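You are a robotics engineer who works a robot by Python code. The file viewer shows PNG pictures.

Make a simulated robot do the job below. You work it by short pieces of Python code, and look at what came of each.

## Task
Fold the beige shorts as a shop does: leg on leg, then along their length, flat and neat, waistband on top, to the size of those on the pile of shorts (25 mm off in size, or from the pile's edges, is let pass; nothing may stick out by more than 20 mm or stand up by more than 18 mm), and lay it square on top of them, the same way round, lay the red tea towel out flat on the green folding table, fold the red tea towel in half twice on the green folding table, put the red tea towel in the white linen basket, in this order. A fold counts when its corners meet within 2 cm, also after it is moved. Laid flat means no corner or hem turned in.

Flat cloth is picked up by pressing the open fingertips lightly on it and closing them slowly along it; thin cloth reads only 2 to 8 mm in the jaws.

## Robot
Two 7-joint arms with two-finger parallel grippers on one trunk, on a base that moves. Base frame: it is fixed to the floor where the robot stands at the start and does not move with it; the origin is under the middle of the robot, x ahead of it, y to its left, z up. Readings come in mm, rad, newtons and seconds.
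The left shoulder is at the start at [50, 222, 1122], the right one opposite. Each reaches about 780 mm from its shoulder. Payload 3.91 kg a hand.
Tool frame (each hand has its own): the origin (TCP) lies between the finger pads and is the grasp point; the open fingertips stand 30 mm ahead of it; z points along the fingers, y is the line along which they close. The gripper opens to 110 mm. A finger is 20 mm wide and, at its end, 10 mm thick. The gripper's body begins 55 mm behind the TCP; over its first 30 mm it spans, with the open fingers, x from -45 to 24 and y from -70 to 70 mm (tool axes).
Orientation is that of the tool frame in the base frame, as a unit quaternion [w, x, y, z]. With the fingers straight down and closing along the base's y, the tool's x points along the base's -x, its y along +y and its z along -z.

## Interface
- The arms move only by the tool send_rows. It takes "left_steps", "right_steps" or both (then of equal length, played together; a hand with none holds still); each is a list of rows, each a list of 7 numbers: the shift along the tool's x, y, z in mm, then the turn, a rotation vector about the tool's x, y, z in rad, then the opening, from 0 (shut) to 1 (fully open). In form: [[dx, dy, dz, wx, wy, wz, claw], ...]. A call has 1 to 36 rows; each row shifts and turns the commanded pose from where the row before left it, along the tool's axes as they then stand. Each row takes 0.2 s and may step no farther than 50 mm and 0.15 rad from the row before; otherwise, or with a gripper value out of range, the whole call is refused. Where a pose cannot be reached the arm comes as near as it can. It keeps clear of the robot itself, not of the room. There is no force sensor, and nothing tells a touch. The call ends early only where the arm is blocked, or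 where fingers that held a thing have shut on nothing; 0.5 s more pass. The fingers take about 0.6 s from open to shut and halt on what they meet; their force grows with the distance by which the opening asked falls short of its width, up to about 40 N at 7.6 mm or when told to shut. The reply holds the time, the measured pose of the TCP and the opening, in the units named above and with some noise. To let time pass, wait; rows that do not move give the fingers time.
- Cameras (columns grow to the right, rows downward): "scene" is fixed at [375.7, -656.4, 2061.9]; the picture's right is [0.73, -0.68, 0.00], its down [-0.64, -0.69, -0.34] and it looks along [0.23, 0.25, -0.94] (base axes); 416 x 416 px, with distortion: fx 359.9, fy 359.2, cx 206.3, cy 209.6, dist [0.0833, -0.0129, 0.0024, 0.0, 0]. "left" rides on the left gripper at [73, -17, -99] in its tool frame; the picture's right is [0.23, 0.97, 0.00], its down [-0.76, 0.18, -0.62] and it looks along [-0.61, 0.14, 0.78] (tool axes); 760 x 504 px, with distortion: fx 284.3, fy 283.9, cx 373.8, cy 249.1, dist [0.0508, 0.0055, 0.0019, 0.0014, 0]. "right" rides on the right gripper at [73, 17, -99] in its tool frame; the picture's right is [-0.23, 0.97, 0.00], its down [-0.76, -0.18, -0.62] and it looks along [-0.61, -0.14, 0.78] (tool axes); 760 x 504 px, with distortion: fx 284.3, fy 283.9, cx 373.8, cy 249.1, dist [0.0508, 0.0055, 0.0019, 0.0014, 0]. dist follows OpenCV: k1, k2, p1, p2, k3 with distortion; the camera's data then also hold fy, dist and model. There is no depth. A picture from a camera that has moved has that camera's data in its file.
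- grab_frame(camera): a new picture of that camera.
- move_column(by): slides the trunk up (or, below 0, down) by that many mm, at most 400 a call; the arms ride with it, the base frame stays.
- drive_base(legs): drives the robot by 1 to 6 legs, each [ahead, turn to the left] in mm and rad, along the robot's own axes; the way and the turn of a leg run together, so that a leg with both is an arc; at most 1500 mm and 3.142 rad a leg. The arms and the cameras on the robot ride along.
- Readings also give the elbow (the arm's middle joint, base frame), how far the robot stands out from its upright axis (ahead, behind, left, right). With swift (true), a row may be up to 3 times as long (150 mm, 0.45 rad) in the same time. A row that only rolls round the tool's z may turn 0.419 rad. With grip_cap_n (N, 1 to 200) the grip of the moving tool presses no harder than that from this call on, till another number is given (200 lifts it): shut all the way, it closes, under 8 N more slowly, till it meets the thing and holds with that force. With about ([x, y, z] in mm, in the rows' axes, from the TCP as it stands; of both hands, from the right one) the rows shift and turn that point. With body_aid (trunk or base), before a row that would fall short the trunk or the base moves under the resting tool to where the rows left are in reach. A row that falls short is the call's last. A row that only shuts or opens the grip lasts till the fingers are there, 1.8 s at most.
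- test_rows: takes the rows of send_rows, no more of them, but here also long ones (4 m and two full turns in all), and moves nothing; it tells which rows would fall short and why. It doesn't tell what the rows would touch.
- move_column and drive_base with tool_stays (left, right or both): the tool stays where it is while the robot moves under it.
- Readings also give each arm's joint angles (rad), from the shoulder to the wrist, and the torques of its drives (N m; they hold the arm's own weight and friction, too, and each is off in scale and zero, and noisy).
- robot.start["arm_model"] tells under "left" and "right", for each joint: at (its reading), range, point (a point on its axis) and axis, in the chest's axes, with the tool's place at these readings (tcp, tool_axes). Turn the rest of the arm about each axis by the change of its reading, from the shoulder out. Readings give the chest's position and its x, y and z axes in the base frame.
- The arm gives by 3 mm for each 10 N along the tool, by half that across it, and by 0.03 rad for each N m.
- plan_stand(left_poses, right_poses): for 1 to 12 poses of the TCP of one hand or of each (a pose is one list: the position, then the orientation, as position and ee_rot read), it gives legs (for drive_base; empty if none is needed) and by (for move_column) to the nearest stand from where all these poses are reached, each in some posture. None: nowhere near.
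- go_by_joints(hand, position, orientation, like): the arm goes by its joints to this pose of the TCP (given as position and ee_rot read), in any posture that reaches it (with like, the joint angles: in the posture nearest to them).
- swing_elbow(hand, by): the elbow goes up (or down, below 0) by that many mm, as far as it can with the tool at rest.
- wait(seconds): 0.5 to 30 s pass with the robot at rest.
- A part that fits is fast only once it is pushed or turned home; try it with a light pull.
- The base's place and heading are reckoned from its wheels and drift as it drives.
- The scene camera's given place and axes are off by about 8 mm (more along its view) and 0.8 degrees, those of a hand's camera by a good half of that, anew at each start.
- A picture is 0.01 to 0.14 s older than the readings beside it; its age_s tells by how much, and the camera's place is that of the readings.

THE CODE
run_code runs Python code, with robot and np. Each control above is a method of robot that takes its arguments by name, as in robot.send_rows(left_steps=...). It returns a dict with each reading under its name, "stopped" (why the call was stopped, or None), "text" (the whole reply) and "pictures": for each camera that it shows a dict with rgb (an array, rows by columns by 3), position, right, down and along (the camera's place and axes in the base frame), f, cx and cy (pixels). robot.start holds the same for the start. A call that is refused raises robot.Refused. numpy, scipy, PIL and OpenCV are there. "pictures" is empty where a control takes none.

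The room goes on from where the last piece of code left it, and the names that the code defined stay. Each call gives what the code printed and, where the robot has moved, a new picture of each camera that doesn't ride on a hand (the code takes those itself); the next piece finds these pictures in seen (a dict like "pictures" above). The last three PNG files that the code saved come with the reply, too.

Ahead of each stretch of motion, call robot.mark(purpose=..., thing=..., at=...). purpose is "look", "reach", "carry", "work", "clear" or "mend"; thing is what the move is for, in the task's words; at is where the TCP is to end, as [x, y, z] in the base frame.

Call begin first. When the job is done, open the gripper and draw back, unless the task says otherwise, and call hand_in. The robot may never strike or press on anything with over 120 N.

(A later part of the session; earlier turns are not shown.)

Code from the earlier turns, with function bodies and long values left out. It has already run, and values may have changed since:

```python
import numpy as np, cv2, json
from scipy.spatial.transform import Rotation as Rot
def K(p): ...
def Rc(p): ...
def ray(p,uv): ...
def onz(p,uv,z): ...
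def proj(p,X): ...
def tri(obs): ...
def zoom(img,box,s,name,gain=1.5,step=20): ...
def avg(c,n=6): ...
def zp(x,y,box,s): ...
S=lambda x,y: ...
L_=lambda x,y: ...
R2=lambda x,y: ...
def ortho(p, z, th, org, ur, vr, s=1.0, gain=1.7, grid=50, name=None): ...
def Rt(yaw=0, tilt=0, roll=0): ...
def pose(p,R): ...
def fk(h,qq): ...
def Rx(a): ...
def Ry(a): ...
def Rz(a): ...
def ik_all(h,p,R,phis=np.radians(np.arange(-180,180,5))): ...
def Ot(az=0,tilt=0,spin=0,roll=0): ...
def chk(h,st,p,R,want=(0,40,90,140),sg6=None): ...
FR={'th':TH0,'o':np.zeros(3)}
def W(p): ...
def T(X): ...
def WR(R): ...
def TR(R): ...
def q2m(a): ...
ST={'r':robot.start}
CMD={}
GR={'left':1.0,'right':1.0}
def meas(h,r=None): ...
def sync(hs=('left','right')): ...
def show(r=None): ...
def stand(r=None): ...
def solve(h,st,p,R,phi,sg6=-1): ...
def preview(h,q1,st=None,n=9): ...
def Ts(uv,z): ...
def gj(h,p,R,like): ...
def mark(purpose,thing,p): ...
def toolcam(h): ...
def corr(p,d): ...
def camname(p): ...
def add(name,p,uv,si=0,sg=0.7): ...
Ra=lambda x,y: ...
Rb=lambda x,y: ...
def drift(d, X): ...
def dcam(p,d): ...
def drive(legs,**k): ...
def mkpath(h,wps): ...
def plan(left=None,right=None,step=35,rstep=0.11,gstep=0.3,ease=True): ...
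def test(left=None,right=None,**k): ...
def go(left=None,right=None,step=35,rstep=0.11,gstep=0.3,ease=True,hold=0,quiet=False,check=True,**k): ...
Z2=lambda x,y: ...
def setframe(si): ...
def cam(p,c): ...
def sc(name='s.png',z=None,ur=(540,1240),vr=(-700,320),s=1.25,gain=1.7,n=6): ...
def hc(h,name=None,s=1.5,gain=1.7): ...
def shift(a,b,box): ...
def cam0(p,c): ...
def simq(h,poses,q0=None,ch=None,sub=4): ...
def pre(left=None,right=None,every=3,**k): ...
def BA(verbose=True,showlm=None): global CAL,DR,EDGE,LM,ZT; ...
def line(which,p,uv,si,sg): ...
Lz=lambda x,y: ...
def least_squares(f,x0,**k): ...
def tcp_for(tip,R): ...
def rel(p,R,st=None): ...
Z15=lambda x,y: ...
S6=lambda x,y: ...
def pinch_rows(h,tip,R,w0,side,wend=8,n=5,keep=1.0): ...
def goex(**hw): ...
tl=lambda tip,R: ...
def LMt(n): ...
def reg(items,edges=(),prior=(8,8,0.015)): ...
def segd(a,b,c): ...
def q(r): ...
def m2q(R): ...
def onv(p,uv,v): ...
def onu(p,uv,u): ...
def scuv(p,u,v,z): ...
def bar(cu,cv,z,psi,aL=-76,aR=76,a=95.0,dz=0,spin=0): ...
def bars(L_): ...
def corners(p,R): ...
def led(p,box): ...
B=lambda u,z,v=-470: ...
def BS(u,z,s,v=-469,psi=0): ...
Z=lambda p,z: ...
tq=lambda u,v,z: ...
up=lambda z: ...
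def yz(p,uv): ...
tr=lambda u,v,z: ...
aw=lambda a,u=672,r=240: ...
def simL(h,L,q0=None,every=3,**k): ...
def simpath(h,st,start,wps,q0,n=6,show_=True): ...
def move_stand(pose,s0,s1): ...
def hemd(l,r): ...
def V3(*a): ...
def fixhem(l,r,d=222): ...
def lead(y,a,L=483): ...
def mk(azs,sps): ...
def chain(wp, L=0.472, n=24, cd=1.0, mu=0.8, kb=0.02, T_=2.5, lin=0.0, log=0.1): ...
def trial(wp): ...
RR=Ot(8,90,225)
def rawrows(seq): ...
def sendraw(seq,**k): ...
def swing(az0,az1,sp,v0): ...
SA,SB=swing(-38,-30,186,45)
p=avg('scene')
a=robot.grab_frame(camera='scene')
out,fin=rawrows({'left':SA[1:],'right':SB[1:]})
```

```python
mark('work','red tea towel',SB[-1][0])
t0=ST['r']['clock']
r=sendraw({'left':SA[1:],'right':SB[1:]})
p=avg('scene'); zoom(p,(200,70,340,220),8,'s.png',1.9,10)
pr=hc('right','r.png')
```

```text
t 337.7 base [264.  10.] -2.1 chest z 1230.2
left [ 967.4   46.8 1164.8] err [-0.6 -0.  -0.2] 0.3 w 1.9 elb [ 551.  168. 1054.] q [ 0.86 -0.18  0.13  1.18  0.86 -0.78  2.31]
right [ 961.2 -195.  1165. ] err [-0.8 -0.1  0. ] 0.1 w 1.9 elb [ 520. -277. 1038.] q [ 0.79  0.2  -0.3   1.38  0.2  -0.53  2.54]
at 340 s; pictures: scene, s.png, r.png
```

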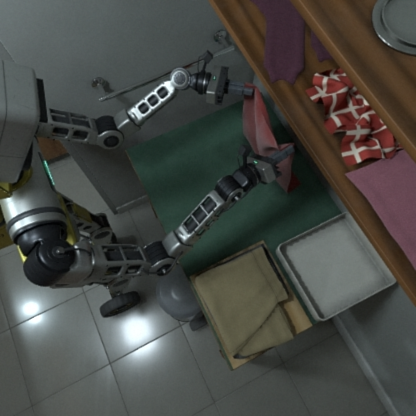

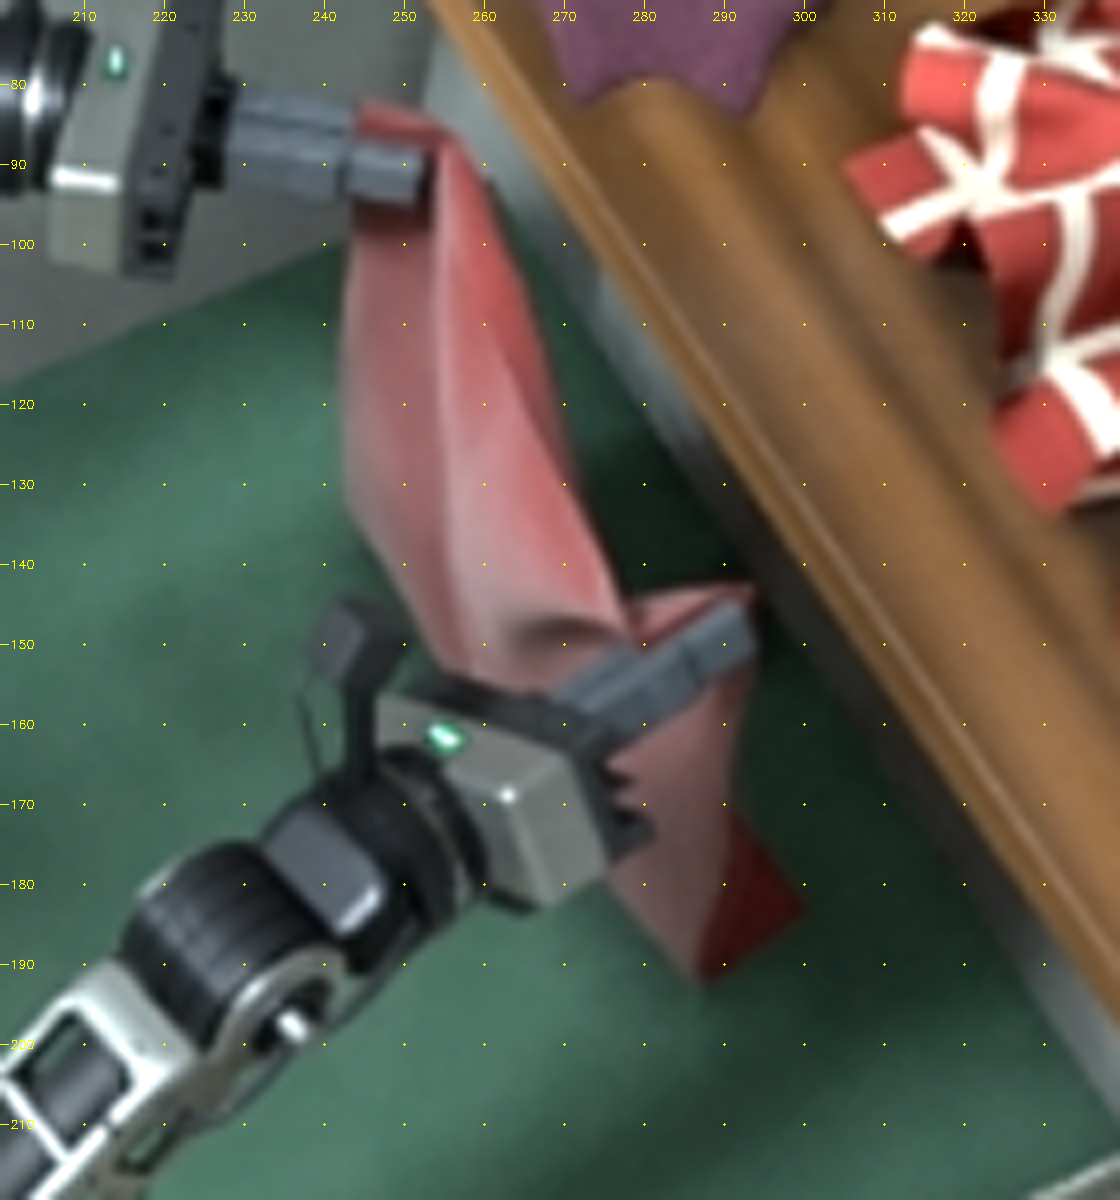

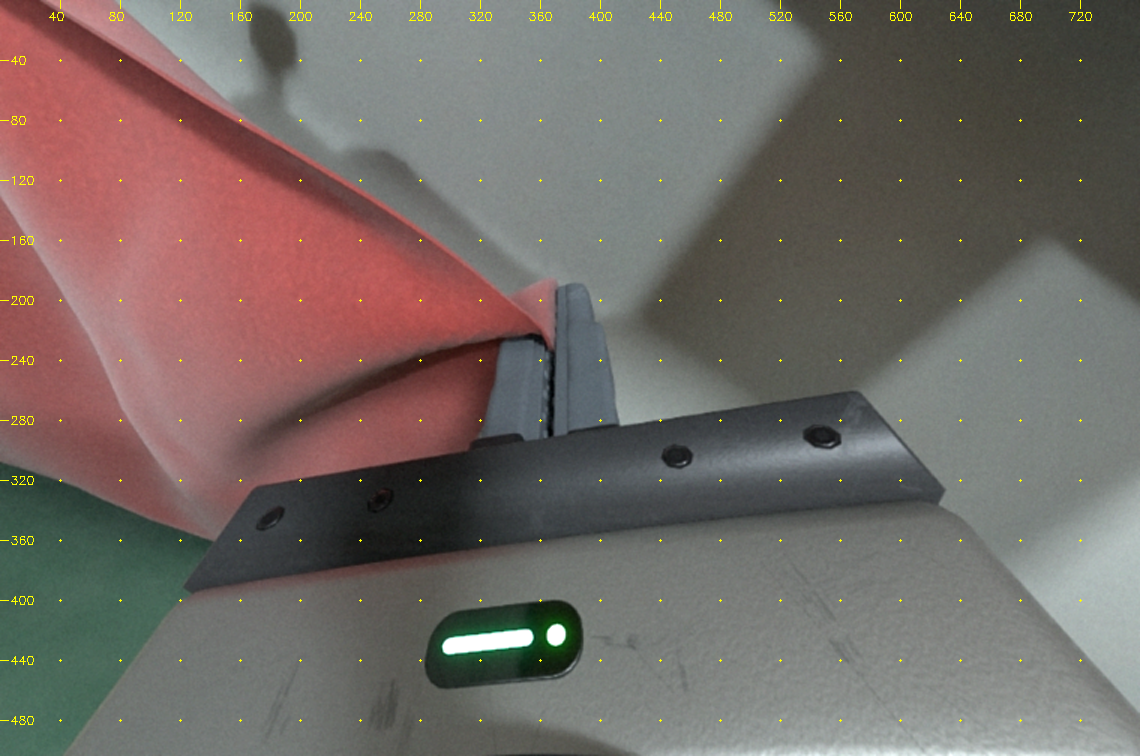

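```python
ps=cam(p,'scene'); print(onz(ps,(300,183),781).round(),onz(ps,(287,192.5),790).round(),onz(ps,(243,133),800).round())
PL=[(V3(905,48,1118),Ot(-44,88,192),0.),(V3(835,49,1050),Ot(-50,84,200),0.),(V3(760,50,968),Ot(-57,77,217),0.),(V3(690,52,890),Ot(-64,67,238),0.),(V3(640,54,840),Ot(-70,58,256),0.),(V3(614,55,815),Ot(-72,52,265),0.)]
PR=[(V3(902,-195,1118),Ot(8,85,231),0.),(V3(835,-195,1050),Ot(7,79,240),0.),(V3(762,-195,968),Ot(5,73,250),0.),(V3(695,-195,890),Ot(3,66,260),0.),(V3(646,-195,838),Ot(1,61,267),0.),(V3(620,-195,812),Ot(0,58,270),0.)]
X=[fixhem(l,r,d) for l,r,d in zip(PL,PR,(223,224,227,231,235,238))]; PL=[x[0] for x in X]; PR=[x[1] for x in X]
def lowc(p,R):
    c=corners(p,R); over=c[c[:,0]>575]; return over[np.argmin(over[:,2])].round() if len(over) else None
for l,r in X: print(l[0].round(),lowc(*l[:2]),r[0].round(),lowc(*r[:2]))
r=pre(left=PL,right=PR,step=28,every=3)
```

```text
[1130. -193.  781.] [1061. -206.  790.] [1037.   94.  800.]
[ 905.   50. 1118.] [ 905.  132. 1061.] [ 902. -197. 1118.] [ 839. -196. 1040.]
[ 835.   52. 1050.] [834. 132. 990.] [ 835. -198. 1050.] [ 766. -211.  979.]
[760.  56. 968.] [745. 131. 904.] [ 762. -201.  968.] [ 688. -226.  906.]
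[690.  60. 890.] [653. 134. 835.] [ 695. -203.  890.] [ 615. -239.  842.]
[640.  63. 840.] [585. 137. 802.] [ 646. -204.  838.] [ 665. -212.  810.]
[614.  64. 815.] [610.  48. 784.] [ 620. -204.  812.] [ 637. -214.  783.]
l 0 tcp [ 956.   47. 1157.] wr [ 810.  169. 1155.] elb [ 543.  168. 1044.] [ 0.82 -0.18  0.13  1.23  0.86 -0.83  2.34] 0
l 3 tcp [ 891.   50. 1106.] wr [ 757.  184. 1115.] elb [494. 168. 997.] [ 0.59 -0.19  0.12  1.5   0.89 -0.99  2.44] 0
l 6 tcp [ 833.   53. 1048.] wr [ 712.  198. 1069.] elb [444. 171. 966.] [ 0.38 -0.19  0.13  1.65  0.95 -1.1   2.48] 0
l 9 tcp [778.  55. 988.] wr [ 671.  208. 1026.] elb [396. 172. 948.] [ 0.21 -0.19  0.15  1.74  0.98 -1.22  2.6 ] 0
l 12 tcp [723.  58. 926.] wr [633. 214. 986.] elb [351. 173. 939.] [ 0.05 -0.2   0.16  1.79  0.95 -1.32  2.75] 0
l 15 tcp [670.  61. 869.] wr [601. 216. 955.] elb [317. 167. 938.] [-0.06 -0.22  0.18  1.8   0.86 -1.42  2.92] 0
l 18 tcp [621.  64. 822.] wr [571. 220. 917.] elb [294. 142. 946.] [-0.14 -0.32  0.29  1.77  0.73 -1.53  2.92] 11
l 19 tcp [614.  64. 815.] wr [565. 220. 911.] elb [290. 142. 946.] [-0.15 -0.32  0.29  1.76  0.72 -1.53  2.92] 13
r 0 tcp [ 950. -195. 1157.] wr [ 762. -222. 1160.] elb [ 511. -281. 1030.] [ 0.75  0.22 -0.3   1.44  0.18 -0.56  2.54] 0
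r 3 tcp [ 889. -197. 1106.] wr [ 702. -223. 1126.] elb [ 459. -303.  993.] [ 0.53  0.3  -0.31  1.71  0.13 -0.68  2.52] 0
r 6 tcp [ 833. -199. 1048.] wr [ 648. -221. 1085.] elb [ 402. -320.  970.] [ 0.32  0.37 -0.33  1.88  0.05 -0.72  2.5 ] 0
r 9 tcp [ 779. -200.  988.] wr [ 597. -218. 1039.] elb [ 343. -329.  958.] [ 0.1   0.41 -0.33  1.99 -0.08 -0.71  2.48] 0
r 12 tcp [ 726. -202.  926.] wr [ 549. -215.  993.] elb [ 288. -333.  956.] [-0.1   0.43 -0.35  2.03 -0.22 -0.67  2.45] 0
r 15 tcp [ 675. -203.  869.] wr [ 505. -210.  952.] elb [ 242. -329.  961.] [-0.27  0.43 -0.36  2.02 -0.36 -0.63  2.43] 0
r 18 tcp [ 627. -204.  819.] wr [ 465. -205.  917.] elb [ 206. -322.  968.] [-0.4   0.4  -0.36  1.99 -0.49 -0.59  2.43] 0
r 19 tcp [ 620. -204.  812.] wr [ 459. -204.  913.] elb [ 201. -320.  970.] [-0.42  0.4  -0.36  1.98 -0.51 -0.59  2.43] 0
20 rows: left hand would fall short: row 16, 17, 18, 19, 20 (row 16: the arm would meet the robot's body; short by 6.0 mm and 0.035 rad; another posture of the arm reaches the last pose; with body_aid the robot looks for a place from which the rows are in reach)
at 340 s; pictures: scene
```

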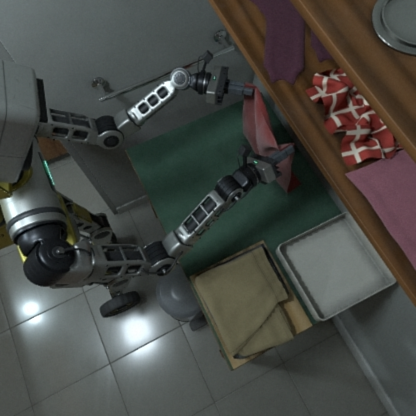

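```python
PL=[(V3(905,48,1118),Ot(-44,88,192),0.),(V3(835,49,1050),Ot(-50,84,198),0.),(V3(760,50,968),Ot(-57,77,210),0.),(V3(690,52,890),Ot(-64,67,225),0.),(V3(640,54,840),Ot(-70,59,238),0.),(V3(614,55,816),Ot(-72,54,243),0.)]
X=[fixhem(l,r,d) for l,r,d in zip(PL,PR,(223,224,227,231,235,238))]; PL=[x[0] for x in X]; PR=[x[1] for x in X]
for l,r in X: print(l[0].round(),lowc(*l[:2]),r[0].round(),lowc(*r[:2]))
r=pre(left=PL,right=PR,step=28,every=6)
if 'every row' in r['text']:
    mark('work','red tea towel',PR[3][0])
    go(left=PL[:4],right=PR[:4],step=28)
    p=sc('s.png')
    pl=hc('left','l.png'); pr=hc('right','r.png')
```

```text
[ 905.   49. 1118.] [ 905.  131. 1061.] [ 902. -197. 1118.] [ 839. -197. 1040.]
[ 835.   51. 1050.] [836. 132. 992.] [ 835. -200. 1050.] [ 766. -213.  979.]
[760.  53. 968.] [754. 133. 908.] [ 762. -204.  968.] [ 688. -229.  906.]
[690.  56. 890.] [670. 138. 837.] [ 695. -207.  890.] [ 615. -243.  842.]
[640.  59. 840.] [608. 143. 797.] [ 646. -209.  838.] [ 665. -217.  810.]
[614.  60. 816.] [577. 146. 781.] [ 620. -209.  812.] [ 637. -219.  783.]
l 0 tcp [ 955.   47. 1156.] wr [ 810.  169. 1155.] elb [ 543.  168. 1044.] [ 0.82 -0.18  0.12  1.23  0.86 -0.83  2.34] 0
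l 6 tcp [ 831.   51. 1046.] wr [ 710.  196. 1067.] elb [442. 172. 965.] [ 0.37 -0.18  0.12  1.65  0.96 -1.1   2.45] 0
l 12 tcp [719.  55. 922.] wr [631. 212. 984.] elb [348. 182. 937.] [ 0.04 -0.16  0.12  1.78  0.97 -1.29  2.6 ] 0
l 18 tcp [614.  60. 816.] wr [566. 207. 928.] elb [279. 186. 938.] [-0.2  -0.16  0.09  1.82  0.79 -1.4   2.84] 0
r 0 tcp [ 950. -195. 1156.] wr [ 762. -222. 1160.] elb [ 511. -281. 1030.] [ 0.75  0.22 -0.3   1.44  0.19 -0.56  2.54] 0
r 6 tcp [ 831. -200. 1046.] wr [ 646. -223. 1083.] elb [ 400. -322.  970.] [ 0.31  0.38 -0.32  1.89  0.05 -0.72  2.49] 0
r 12 tcp [ 723. -206.  922.] wr [ 546. -218.  991.] elb [ 284. -336.  958.] [-0.11  0.44 -0.34  2.03 -0.21 -0.66  2.45] 0
r 18 tcp [ 620. -209.  812.] wr [ 459. -209.  913.] elb [ 200. -324.  971.] [-0.42  0.41 -0.35  1.98 -0.5  -0.58  2.42] 0
19 rows: every row is in reach
16 rows
t 343.8 base [264.  10.] -2.1 chest z 1229.2
left [689.4  56.2 890.2] err [-0.6 -0.1  0.2] 0.3 w 1.9 elb [326. 213. 931.] q [-0.04 -0.06  0.03  1.8   1.01 -1.24  2.72]
right [ 694.9 -207.2  890. ] err [-0.1 -0.2  0. ] 0.2 w 1.9 elb [ 258. -334.  959.] q [-0.21  0.44 -0.34  2.03 -0.29 -0.64  2.43]
at 344 s; pictures: scene, s.png, l.png, r.png
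```

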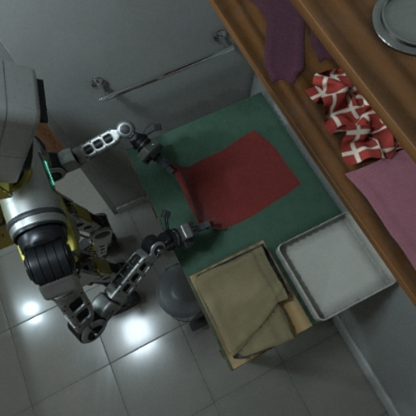

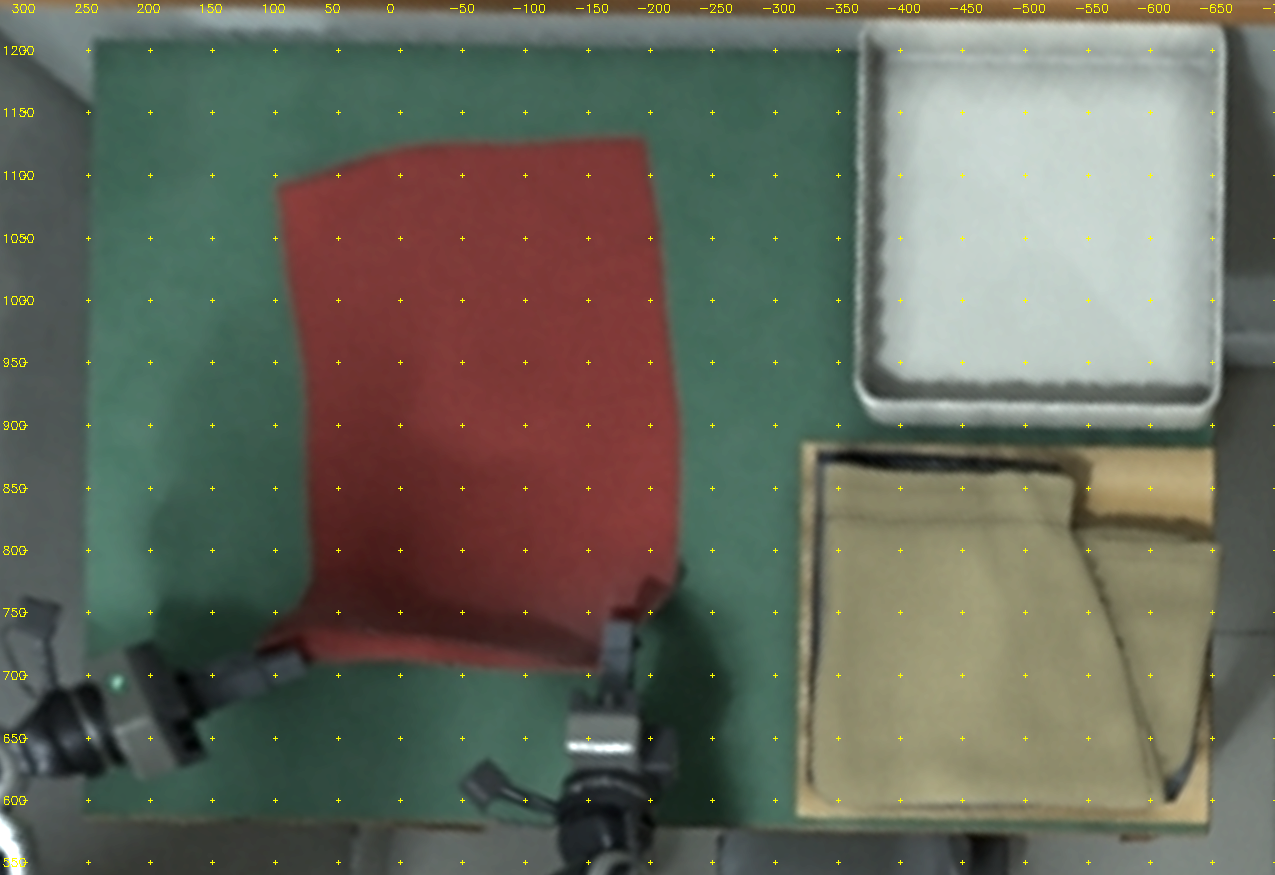

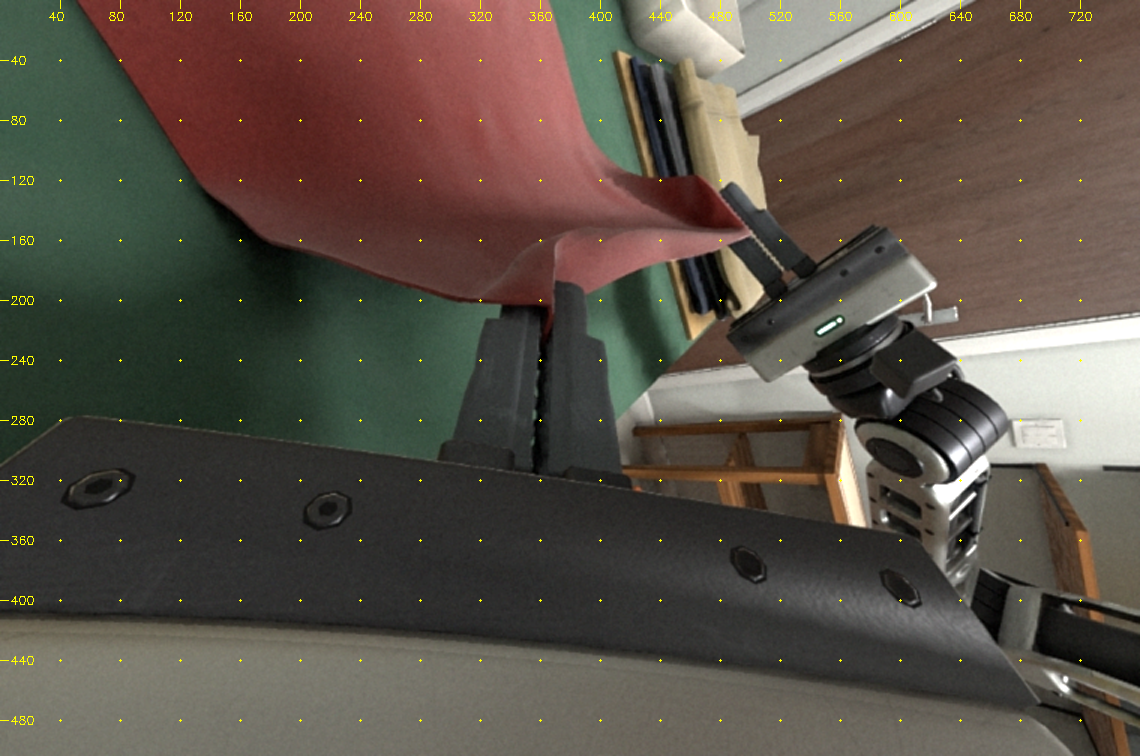

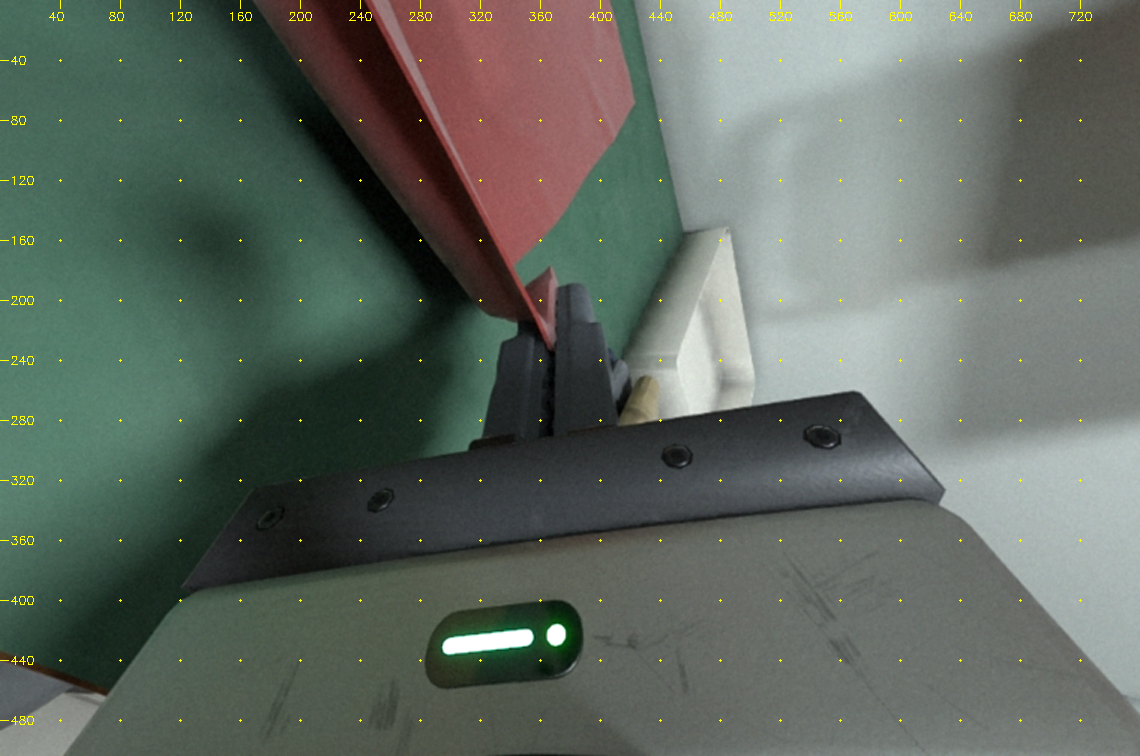

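```python
PL2=[(V3(648,62,845),Ot(-70,59,238),0.),(V3(621,68,819),Ot(-72,53,243),0.)]
PR2=[(V3(654,-208,840),Ot(1,61,267),0.),(V3(628,-212,812),Ot(0,58,270),0.)]
X=[fixhem(l,r,d) for l,r,d in zip(PL2,PR2,(239,246))]; PL2=[x[0] for x in X]; PR2=[x[1] for x in X]
for l,r in X: print(l[0].round(),lowc(*l[:2]),r[0].round(),lowc(*r[:2]))
mark('work','red tea towel',PR2[-1][0])
go(left=PL2,right=PR2,step=20)
p=sc('s.png')
pl=hc('left','l.png'); pr=hc('right','r.png')
```

```text
[648.  63. 845.] [616. 147. 802.] [ 654. -209.  840.] [ 673. -218.  812.]
[621.  67. 819.] [584. 153. 786.] [ 628. -211.  812.] [ 645. -221.  783.]
7 rows
t 345.8 base [264.  10.] -2.1 chest z 1229.8
left [619.7  65.4 819.1] err [-1.3 -1.5  0.1] 0.3 w 1.9 elb [285. 212. 934.] q [-0.18 -0.06  0.02  1.82  0.83 -1.36  2.92]
right [ 627.3 -209.5  812.5] err [-0.7  1.4  0.5] 0.2 w 1.9 elb [ 208. -326.  969.] q [-0.39  0.42 -0.36  1.97 -0.48 -0.59  2.42]
at 346 s; pictures: scene, s.png, l.png, r.png
```

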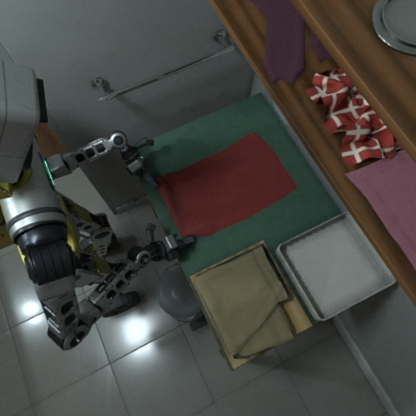

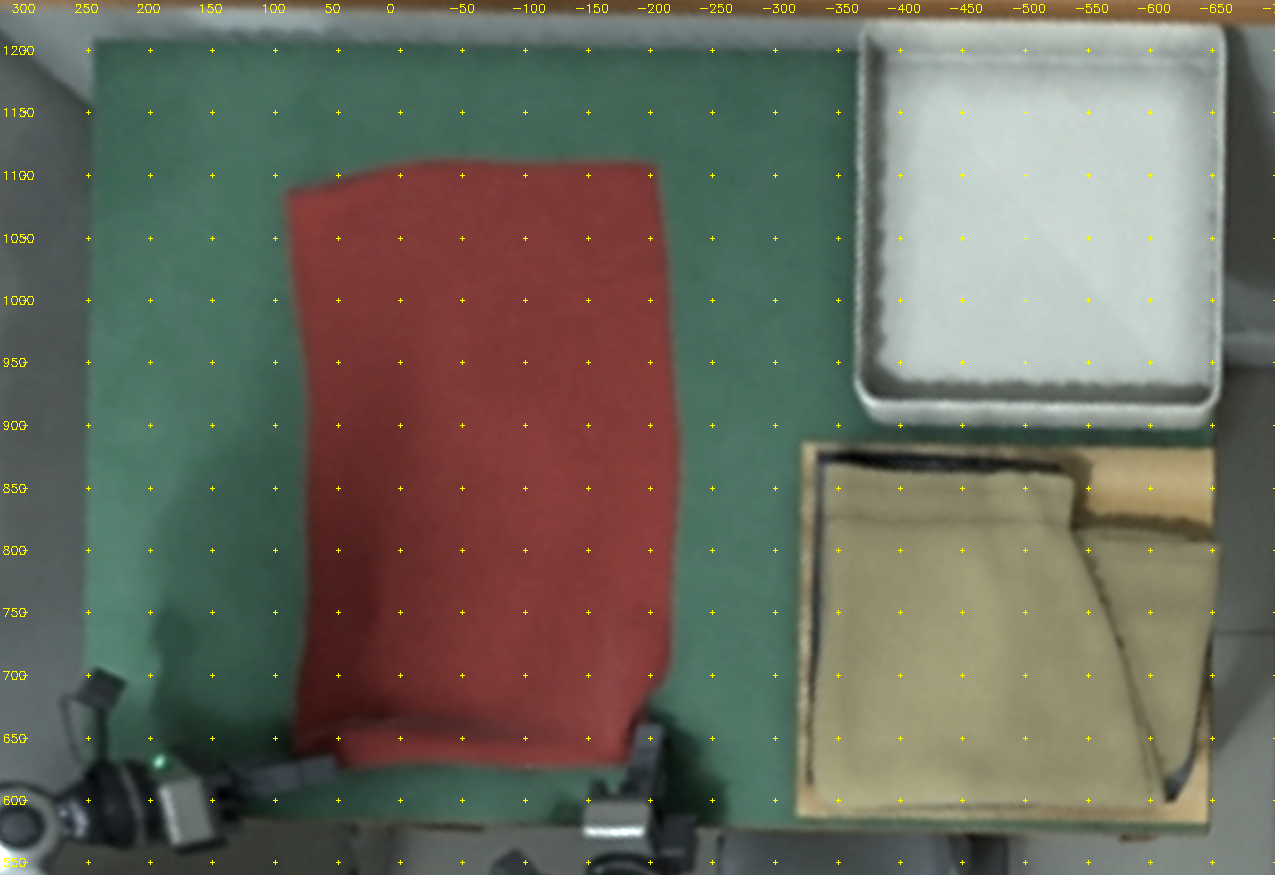

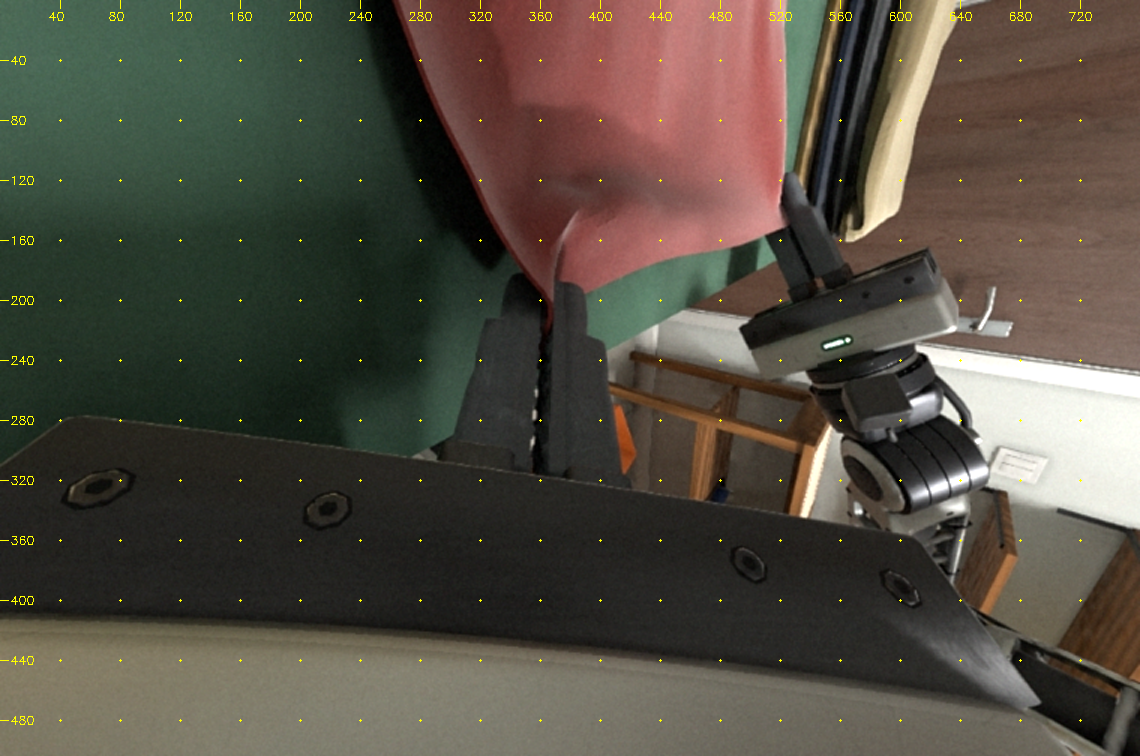

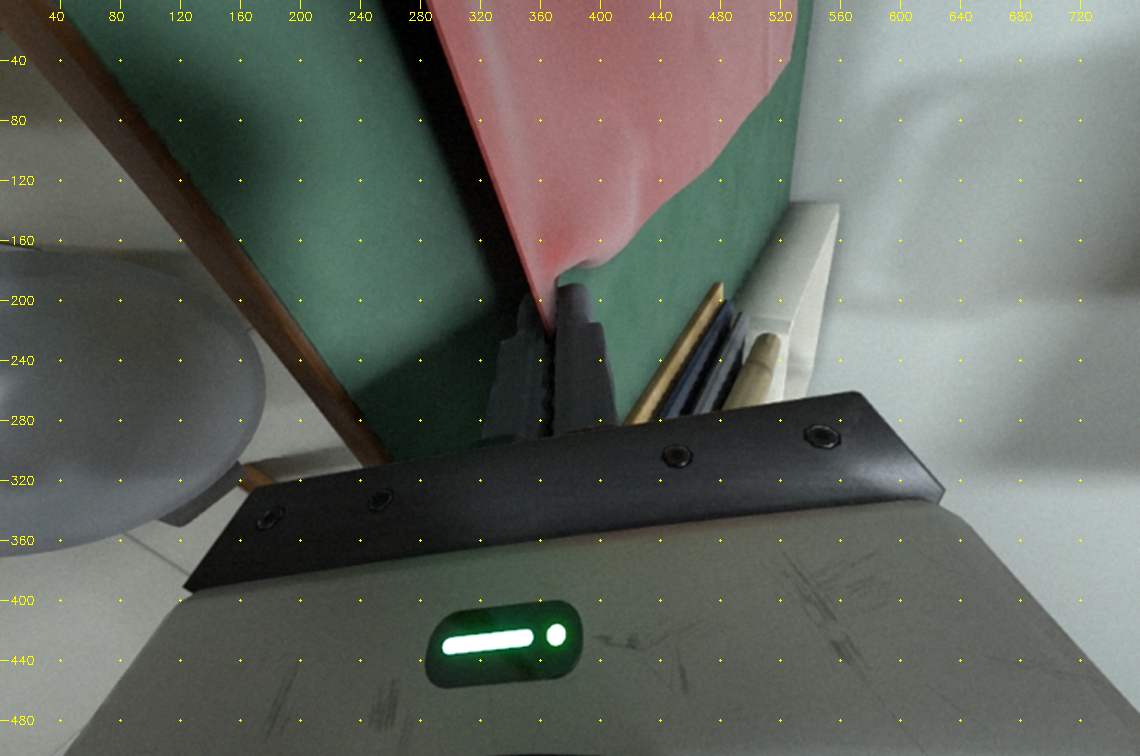

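```python
def TP(h): return T(CMD[h][0]),Rz(-FR['th'])@CMD[h][1]
(pL,RL),(pR,RR)=TP('left'),TP('right')
upL=RL[:,1]*np.sign(RL[2,1]); upR=RR[:,1]*np.sign(RR[2,1]); print(upL.round(2),upR.round(2))
w=18
Lw=[(pL+upL*3,RL,w/110),(pL+upL*3-RL[:,2]*22+[-10,6,-3],RL,w/110),(pL+[-25,45,45],Ot(-70,48,235),0.25)]
Rw=[(pR+upR*8,RR,w/110),(pR+upR*8+[-14,-18,3],RR,w/110),(pR+[-28,-26,50],Ot(0,52,270),0.25)]
for l,r in zip(Lw,Rw): print(l[0].round(),lowc(*l[:2]),r[0].round(),lowc(*r[:2]))
mark('clear','red tea towel',Rw[-1][0])
go(left=Lw[:1],right=Rw[:1],hold=1,quiet=True)
go(left=Lw[1:],right=Rw[1:],step=20)
p=sc('s.png')
pl=hc('left','l.png'); pr=hc('right','r.png')
```

```text
[-0.27 -0.65  0.71] [ 0.53 -0.    0.85]
[620.  65. 821.] [583. 152. 788.] [ 632. -211.  819.] [ 650. -221.  790.]
[605.  88. 831.] [607.  74. 799.] [ 618. -229.  822.] [ 636. -239.  793.]
[596. 112. 864.] [600. 102. 831.] [ 600. -237.  862.] [ 614. -247.  832.]
5 rows
t 348.1 base [264.  10.] -2.1 chest z 1229.6
left [594.8 112.3 864. ] err [-1.2  0.4  0. ] 0.5 w 25.9 elb [264. 217. 936.] q [-0.24 -0.05  0.12  2.08  0.78 -1.57  2.9 ]
right [ 599.3 -237.8  862.4] err [-0.7 -1.   0.4] 0.4 w 25.9 elb [ 202. -384. 1005.] q [-0.46  0.64 -0.31  2.24 -0.22 -0.82  2.38]
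at 348 s; pictures: scene, s.png, l.png, r.png
```

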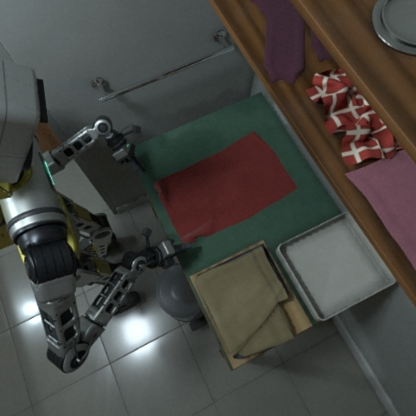

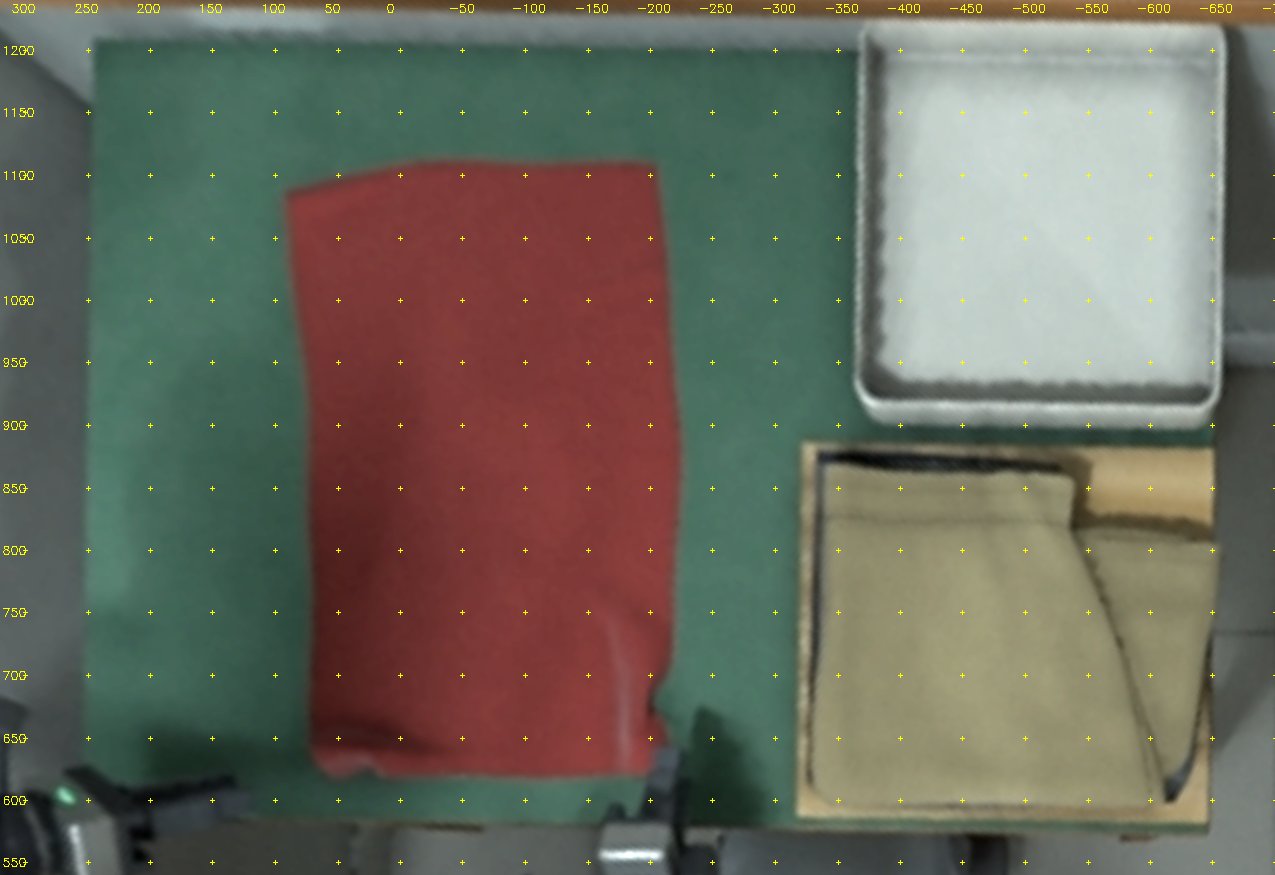

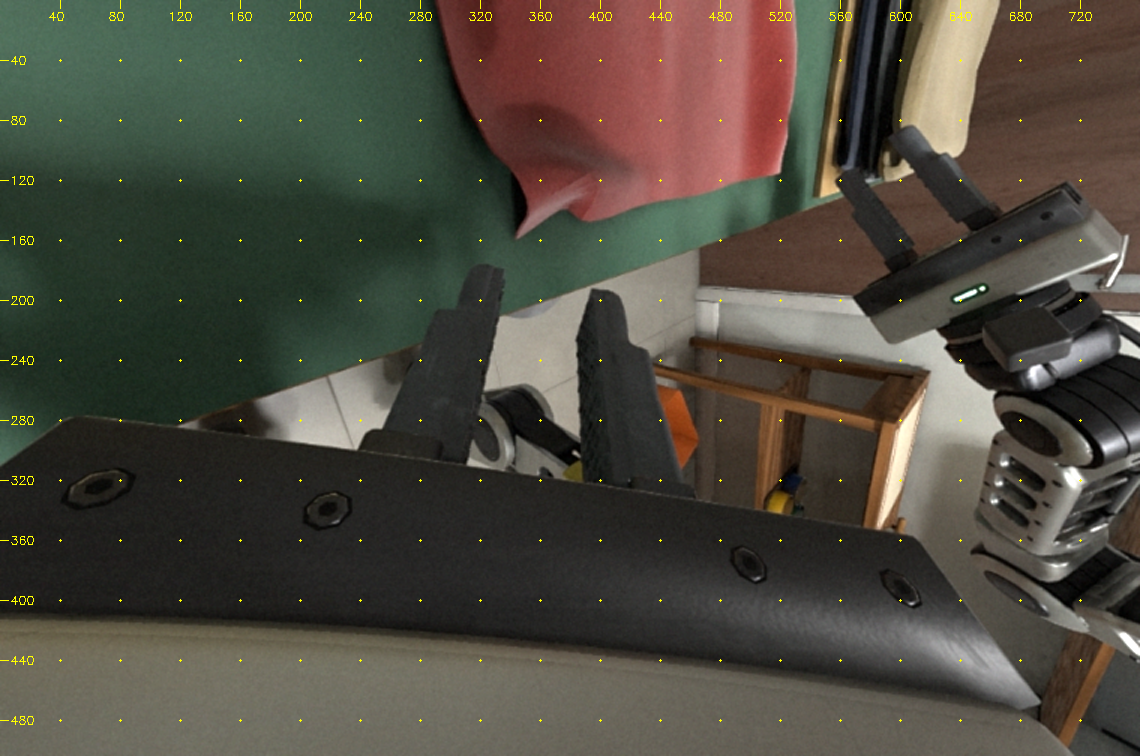

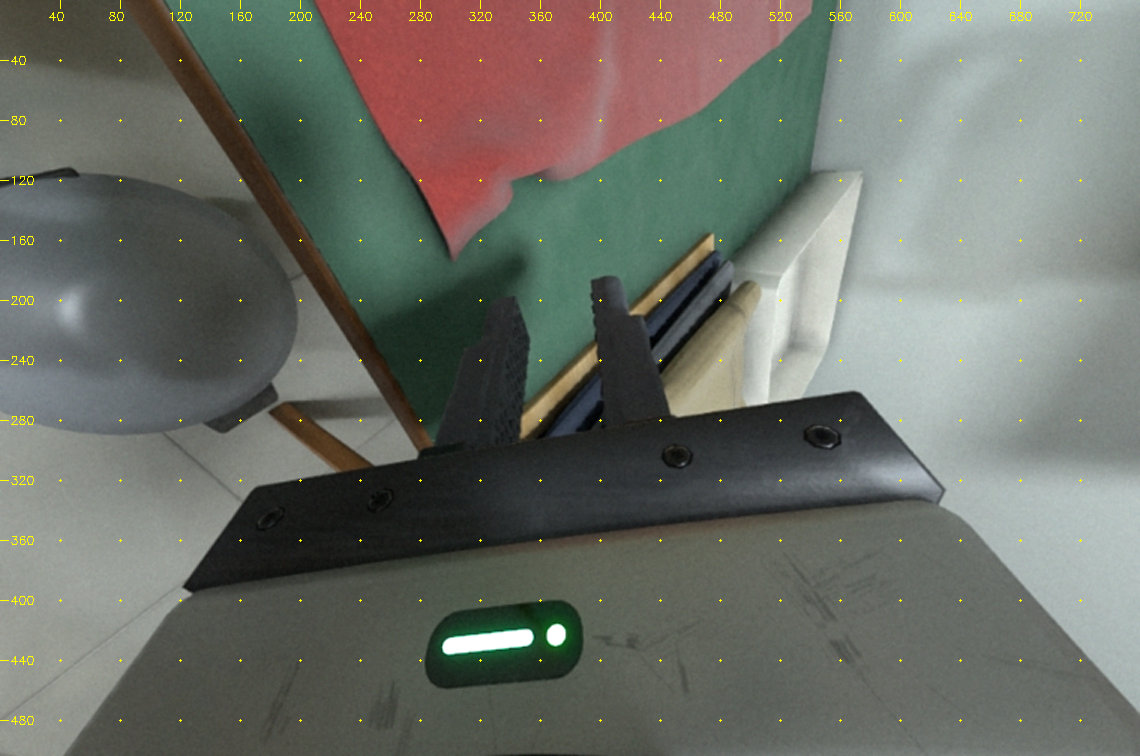

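```python
pl0=avg('left',4); pr0=avg('right',4); ps0=avg('scene',10)
zoom(pl0,(310,70,450,180),8,'l.png',2.0,10); zoom(pr0,(250,70,420,190),7,'r.png',2.0,10); zoom(ps0,(145,170,215,250),13,'s.png',2.2,5)
```

```text
at 348 s; pictures: l.png, r.png, s.png
```

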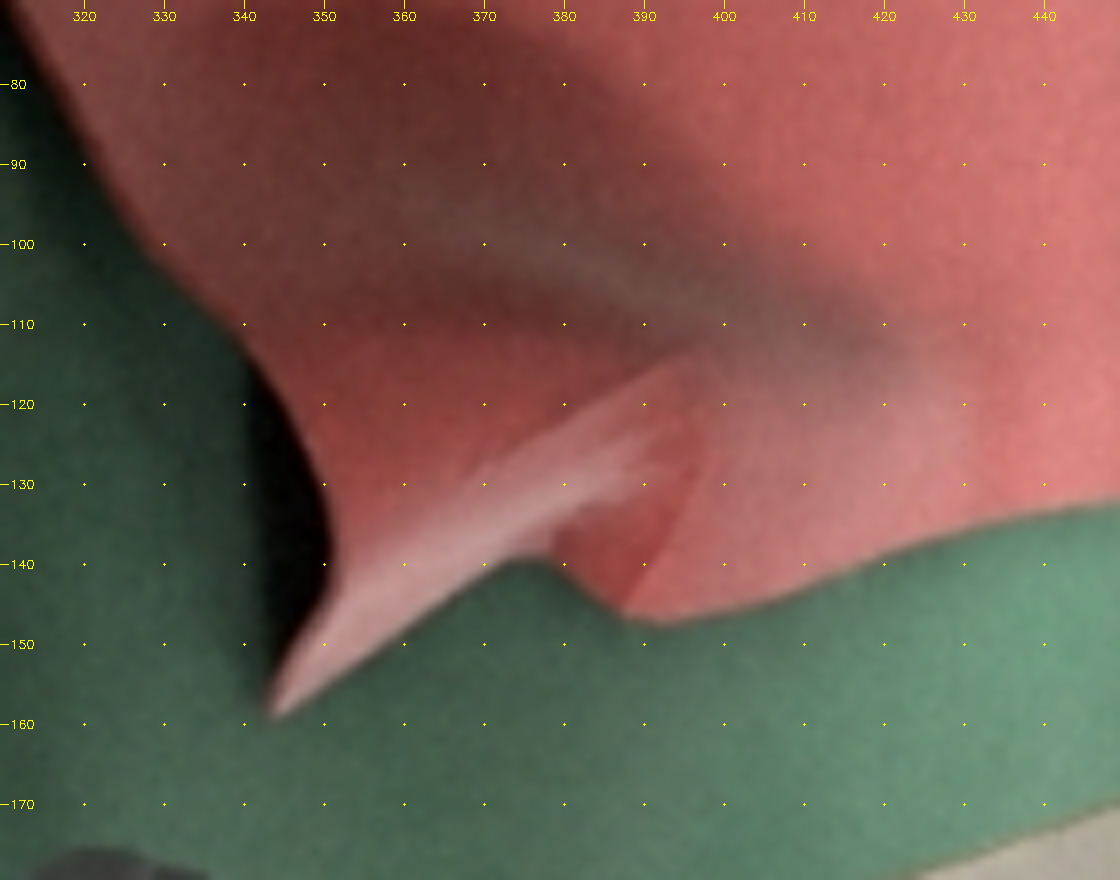

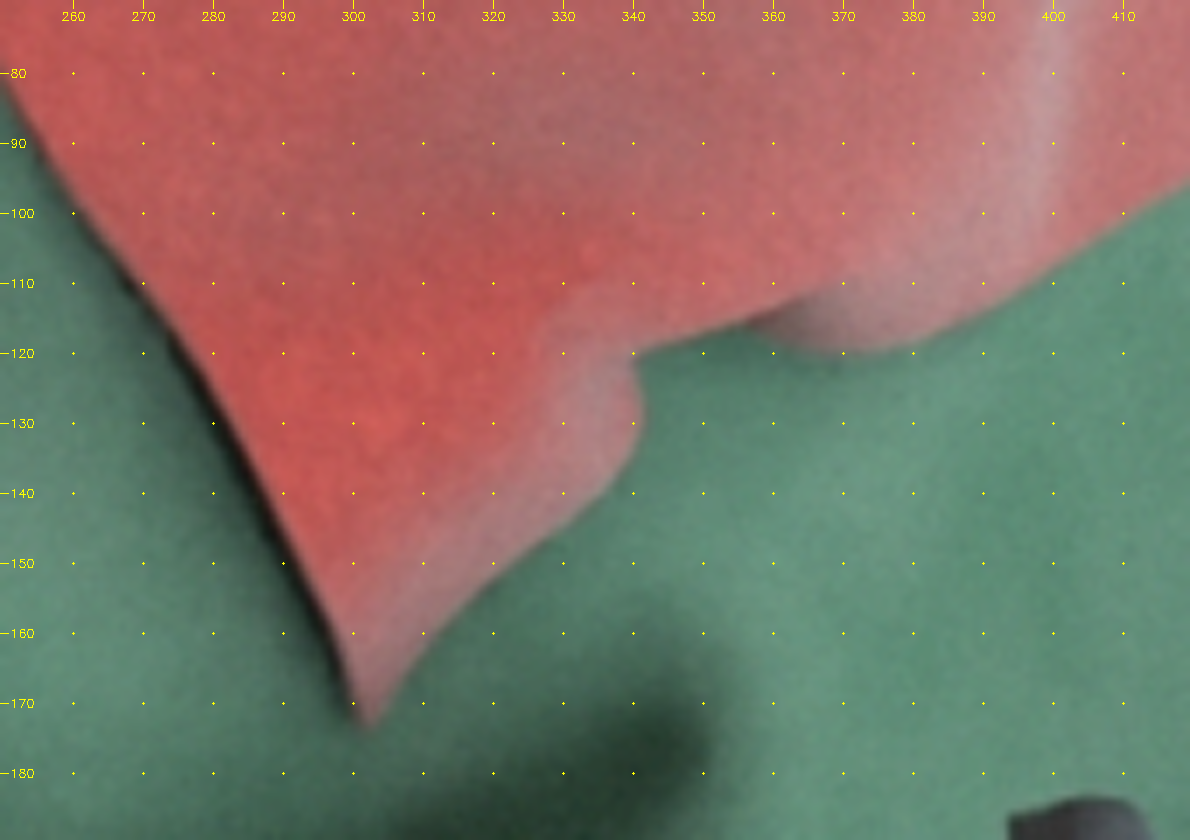

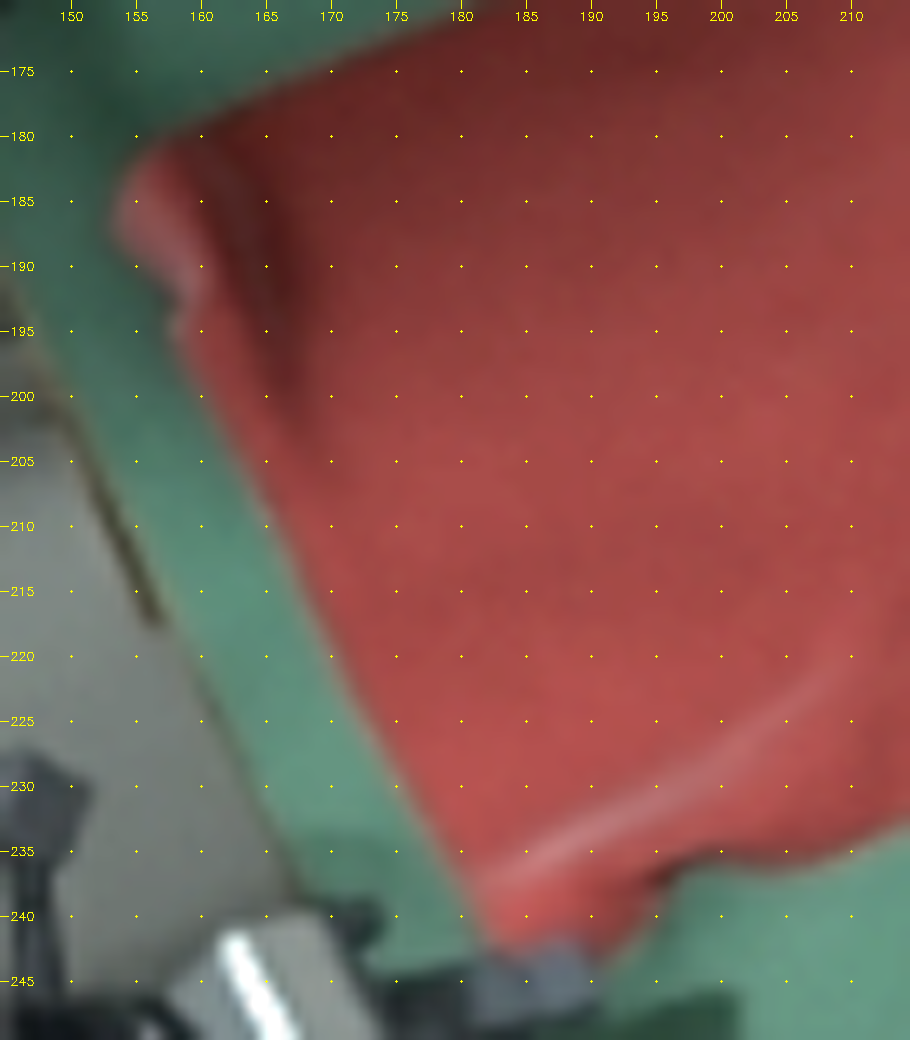

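```python
cl,cr,cs=cam(pl0,'left'),cam(pr0,'right'),cam(ps0,'scene')
for n,a,b in (('tip',(343.5,159),(153.5,187)),('ridge',(351,140),(156,181.5)),('notch',(375,139),(159,192)),('hem',(390,147),(157.8,195))):
    print(n,tri([(cl,a),(cs,b)]), onz(cl,a,781).round(), onz(cs,b,781).round())
print('R tip',onz(cr,(302,173.5),781).round(), 'ridge',tri([(cr,(340,121)),(cs,(194.5,240))]), onz(cr,(370,120),781).round(), onz(cs,(199,236),781).round())
for uv in ((200,252),(300,210),(440,170),(540,130)): print('L edge',onz(cl,uv,ZT).round())
for uv in ((120,5),(200,140),(280,283)): print('R edge',onz(cr,uv,ZT).round())
print(EDGE)
```

```text
tip (array([617.712,  51.961, 783.417]), [1.3, 1.3]) [616.  50. 781.] [619.  53. 781.]
ridge (array([632.157,  59.191, 803.886]), [3.5, 3.5]) [627.  41. 781.] [637.  70. 781.]
notch (array([626.877,  22.336, 785.601]), [1.8, 1.8]) [625.  18. 781.] [629.  24. 781.]
hem (array([618.462,  11.527, 789.201]), [0.7, 0.7]) [617.   3. 781.] [620.  15. 781.]
R tip [ 629. -226.  781.] ridge (array([ 664.727, -208.254,  789.479]), [3.1, 3.1]) [ 706. -219.  781.] [ 685. -203.  781.]
L edge [587. 152. 778.]
L edge [591.  90. 778.]
L edge [584. -67. 778.]
L edge [ 589. -315.  778.]
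R edge [ 585. -138.  778.]
R edge [ 584. -187.  778.]
R edge [ 580. -286.  778.]
[ 583.794    0.014 1207.113    0.   ]
at 348 s; pictures: none, as the robot has not moved
```

```python
RL=Ot(0,4,140); RR=Ot(0,4,270)
def tp(u,v,z,R): return V3(u,v,z)-30*R[:,2]
Lw=[(V3(612,75,868),Ot(-45,22,195),0.05),(tp(621,54,815,RL),RL,0.)]
Rw=[(V3(618,-228,866),Ot(0,26,270),0.05),(tp(637,-219,812,RR),RR,0.)]
L2=[(tp(623,53,797,RL),RL,0.),(tp(628,50,778,RL),RL,0.)]
R2=[(tp(638,-218,795,RR),RR,0.),(tp(638,-218,778,RR),RR,0.)]
r=pre(left=Lw+L2,right=Rw+R2,every=4)
if 'every row' in r['text']:
    mark('reach','red tea towel',Rw[-1][0])
    go(left=Lw,right=Rw,rstep=0.13)
    pl=hc('left','l.png'); pr=hc('right','r.png')
```

```text
l 0 tcp [598. 108. 865.] wr [550. 235. 998.] elb [269. 218. 936.] [-0.23 -0.05  0.08  2.09  0.72 -1.57  2.91] 0
l 4 tcp [609.  84. 868.] wr [ 561.  156. 1037.] elb [294. 199. 934.] [-0.14 -0.09 -0.18  2.13  0.22 -1.66  2.92] 0
l 8 tcp [617.  60. 858.] wr [ 592.   77. 1045.] elb [347. 184. 936.] [ 0.04 -0.12 -0.4   1.94 -0.07 -1.87  2.91] 0
l 11 tcp [626.  50. 808.] wr [613.  50. 997.] elb [362. 181. 939.] [ 0.1  -0.13 -0.45  1.7  -0.11 -1.78  2.91] 0
r 0 tcp [ 601. -236.  863.] wr [ 457. -236.  986.] elb [ 211. -387. 1003.] [-0.43  0.65 -0.33  2.25 -0.17 -0.88  2.36] 0
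r 4 tcp [ 613. -231.  866.] wr [ 511. -231. 1027.] elb [ 276. -394.  993.] [-0.15  0.68 -0.39  2.23  0.21 -1.3   2.23] 0
r 8 tcp [ 630. -222.  855.] wr [ 593. -222. 1041.] elb [ 352. -369.  979.] [ 0.16  0.56 -0.46  2.01  0.49 -1.68  2.14] 0
r 11 tcp [ 636. -218.  808.] wr [ 623. -218.  997.] elb [ 368. -351.  973.] [ 0.21  0.5  -0.51  1.79  0.51 -1.65  2.08] 0
12 rows: left hand would fall short: row 6, 7, 8, 9, 10, 11, 12 (row 6: the arm would meet the robot's body; short by 3.0 mm and 0.052 rad; another posture of the arm reaches the last pose; with body_aid the robot looks for a place from which the rows are in reach)
at 348 s; pictures: scene
```

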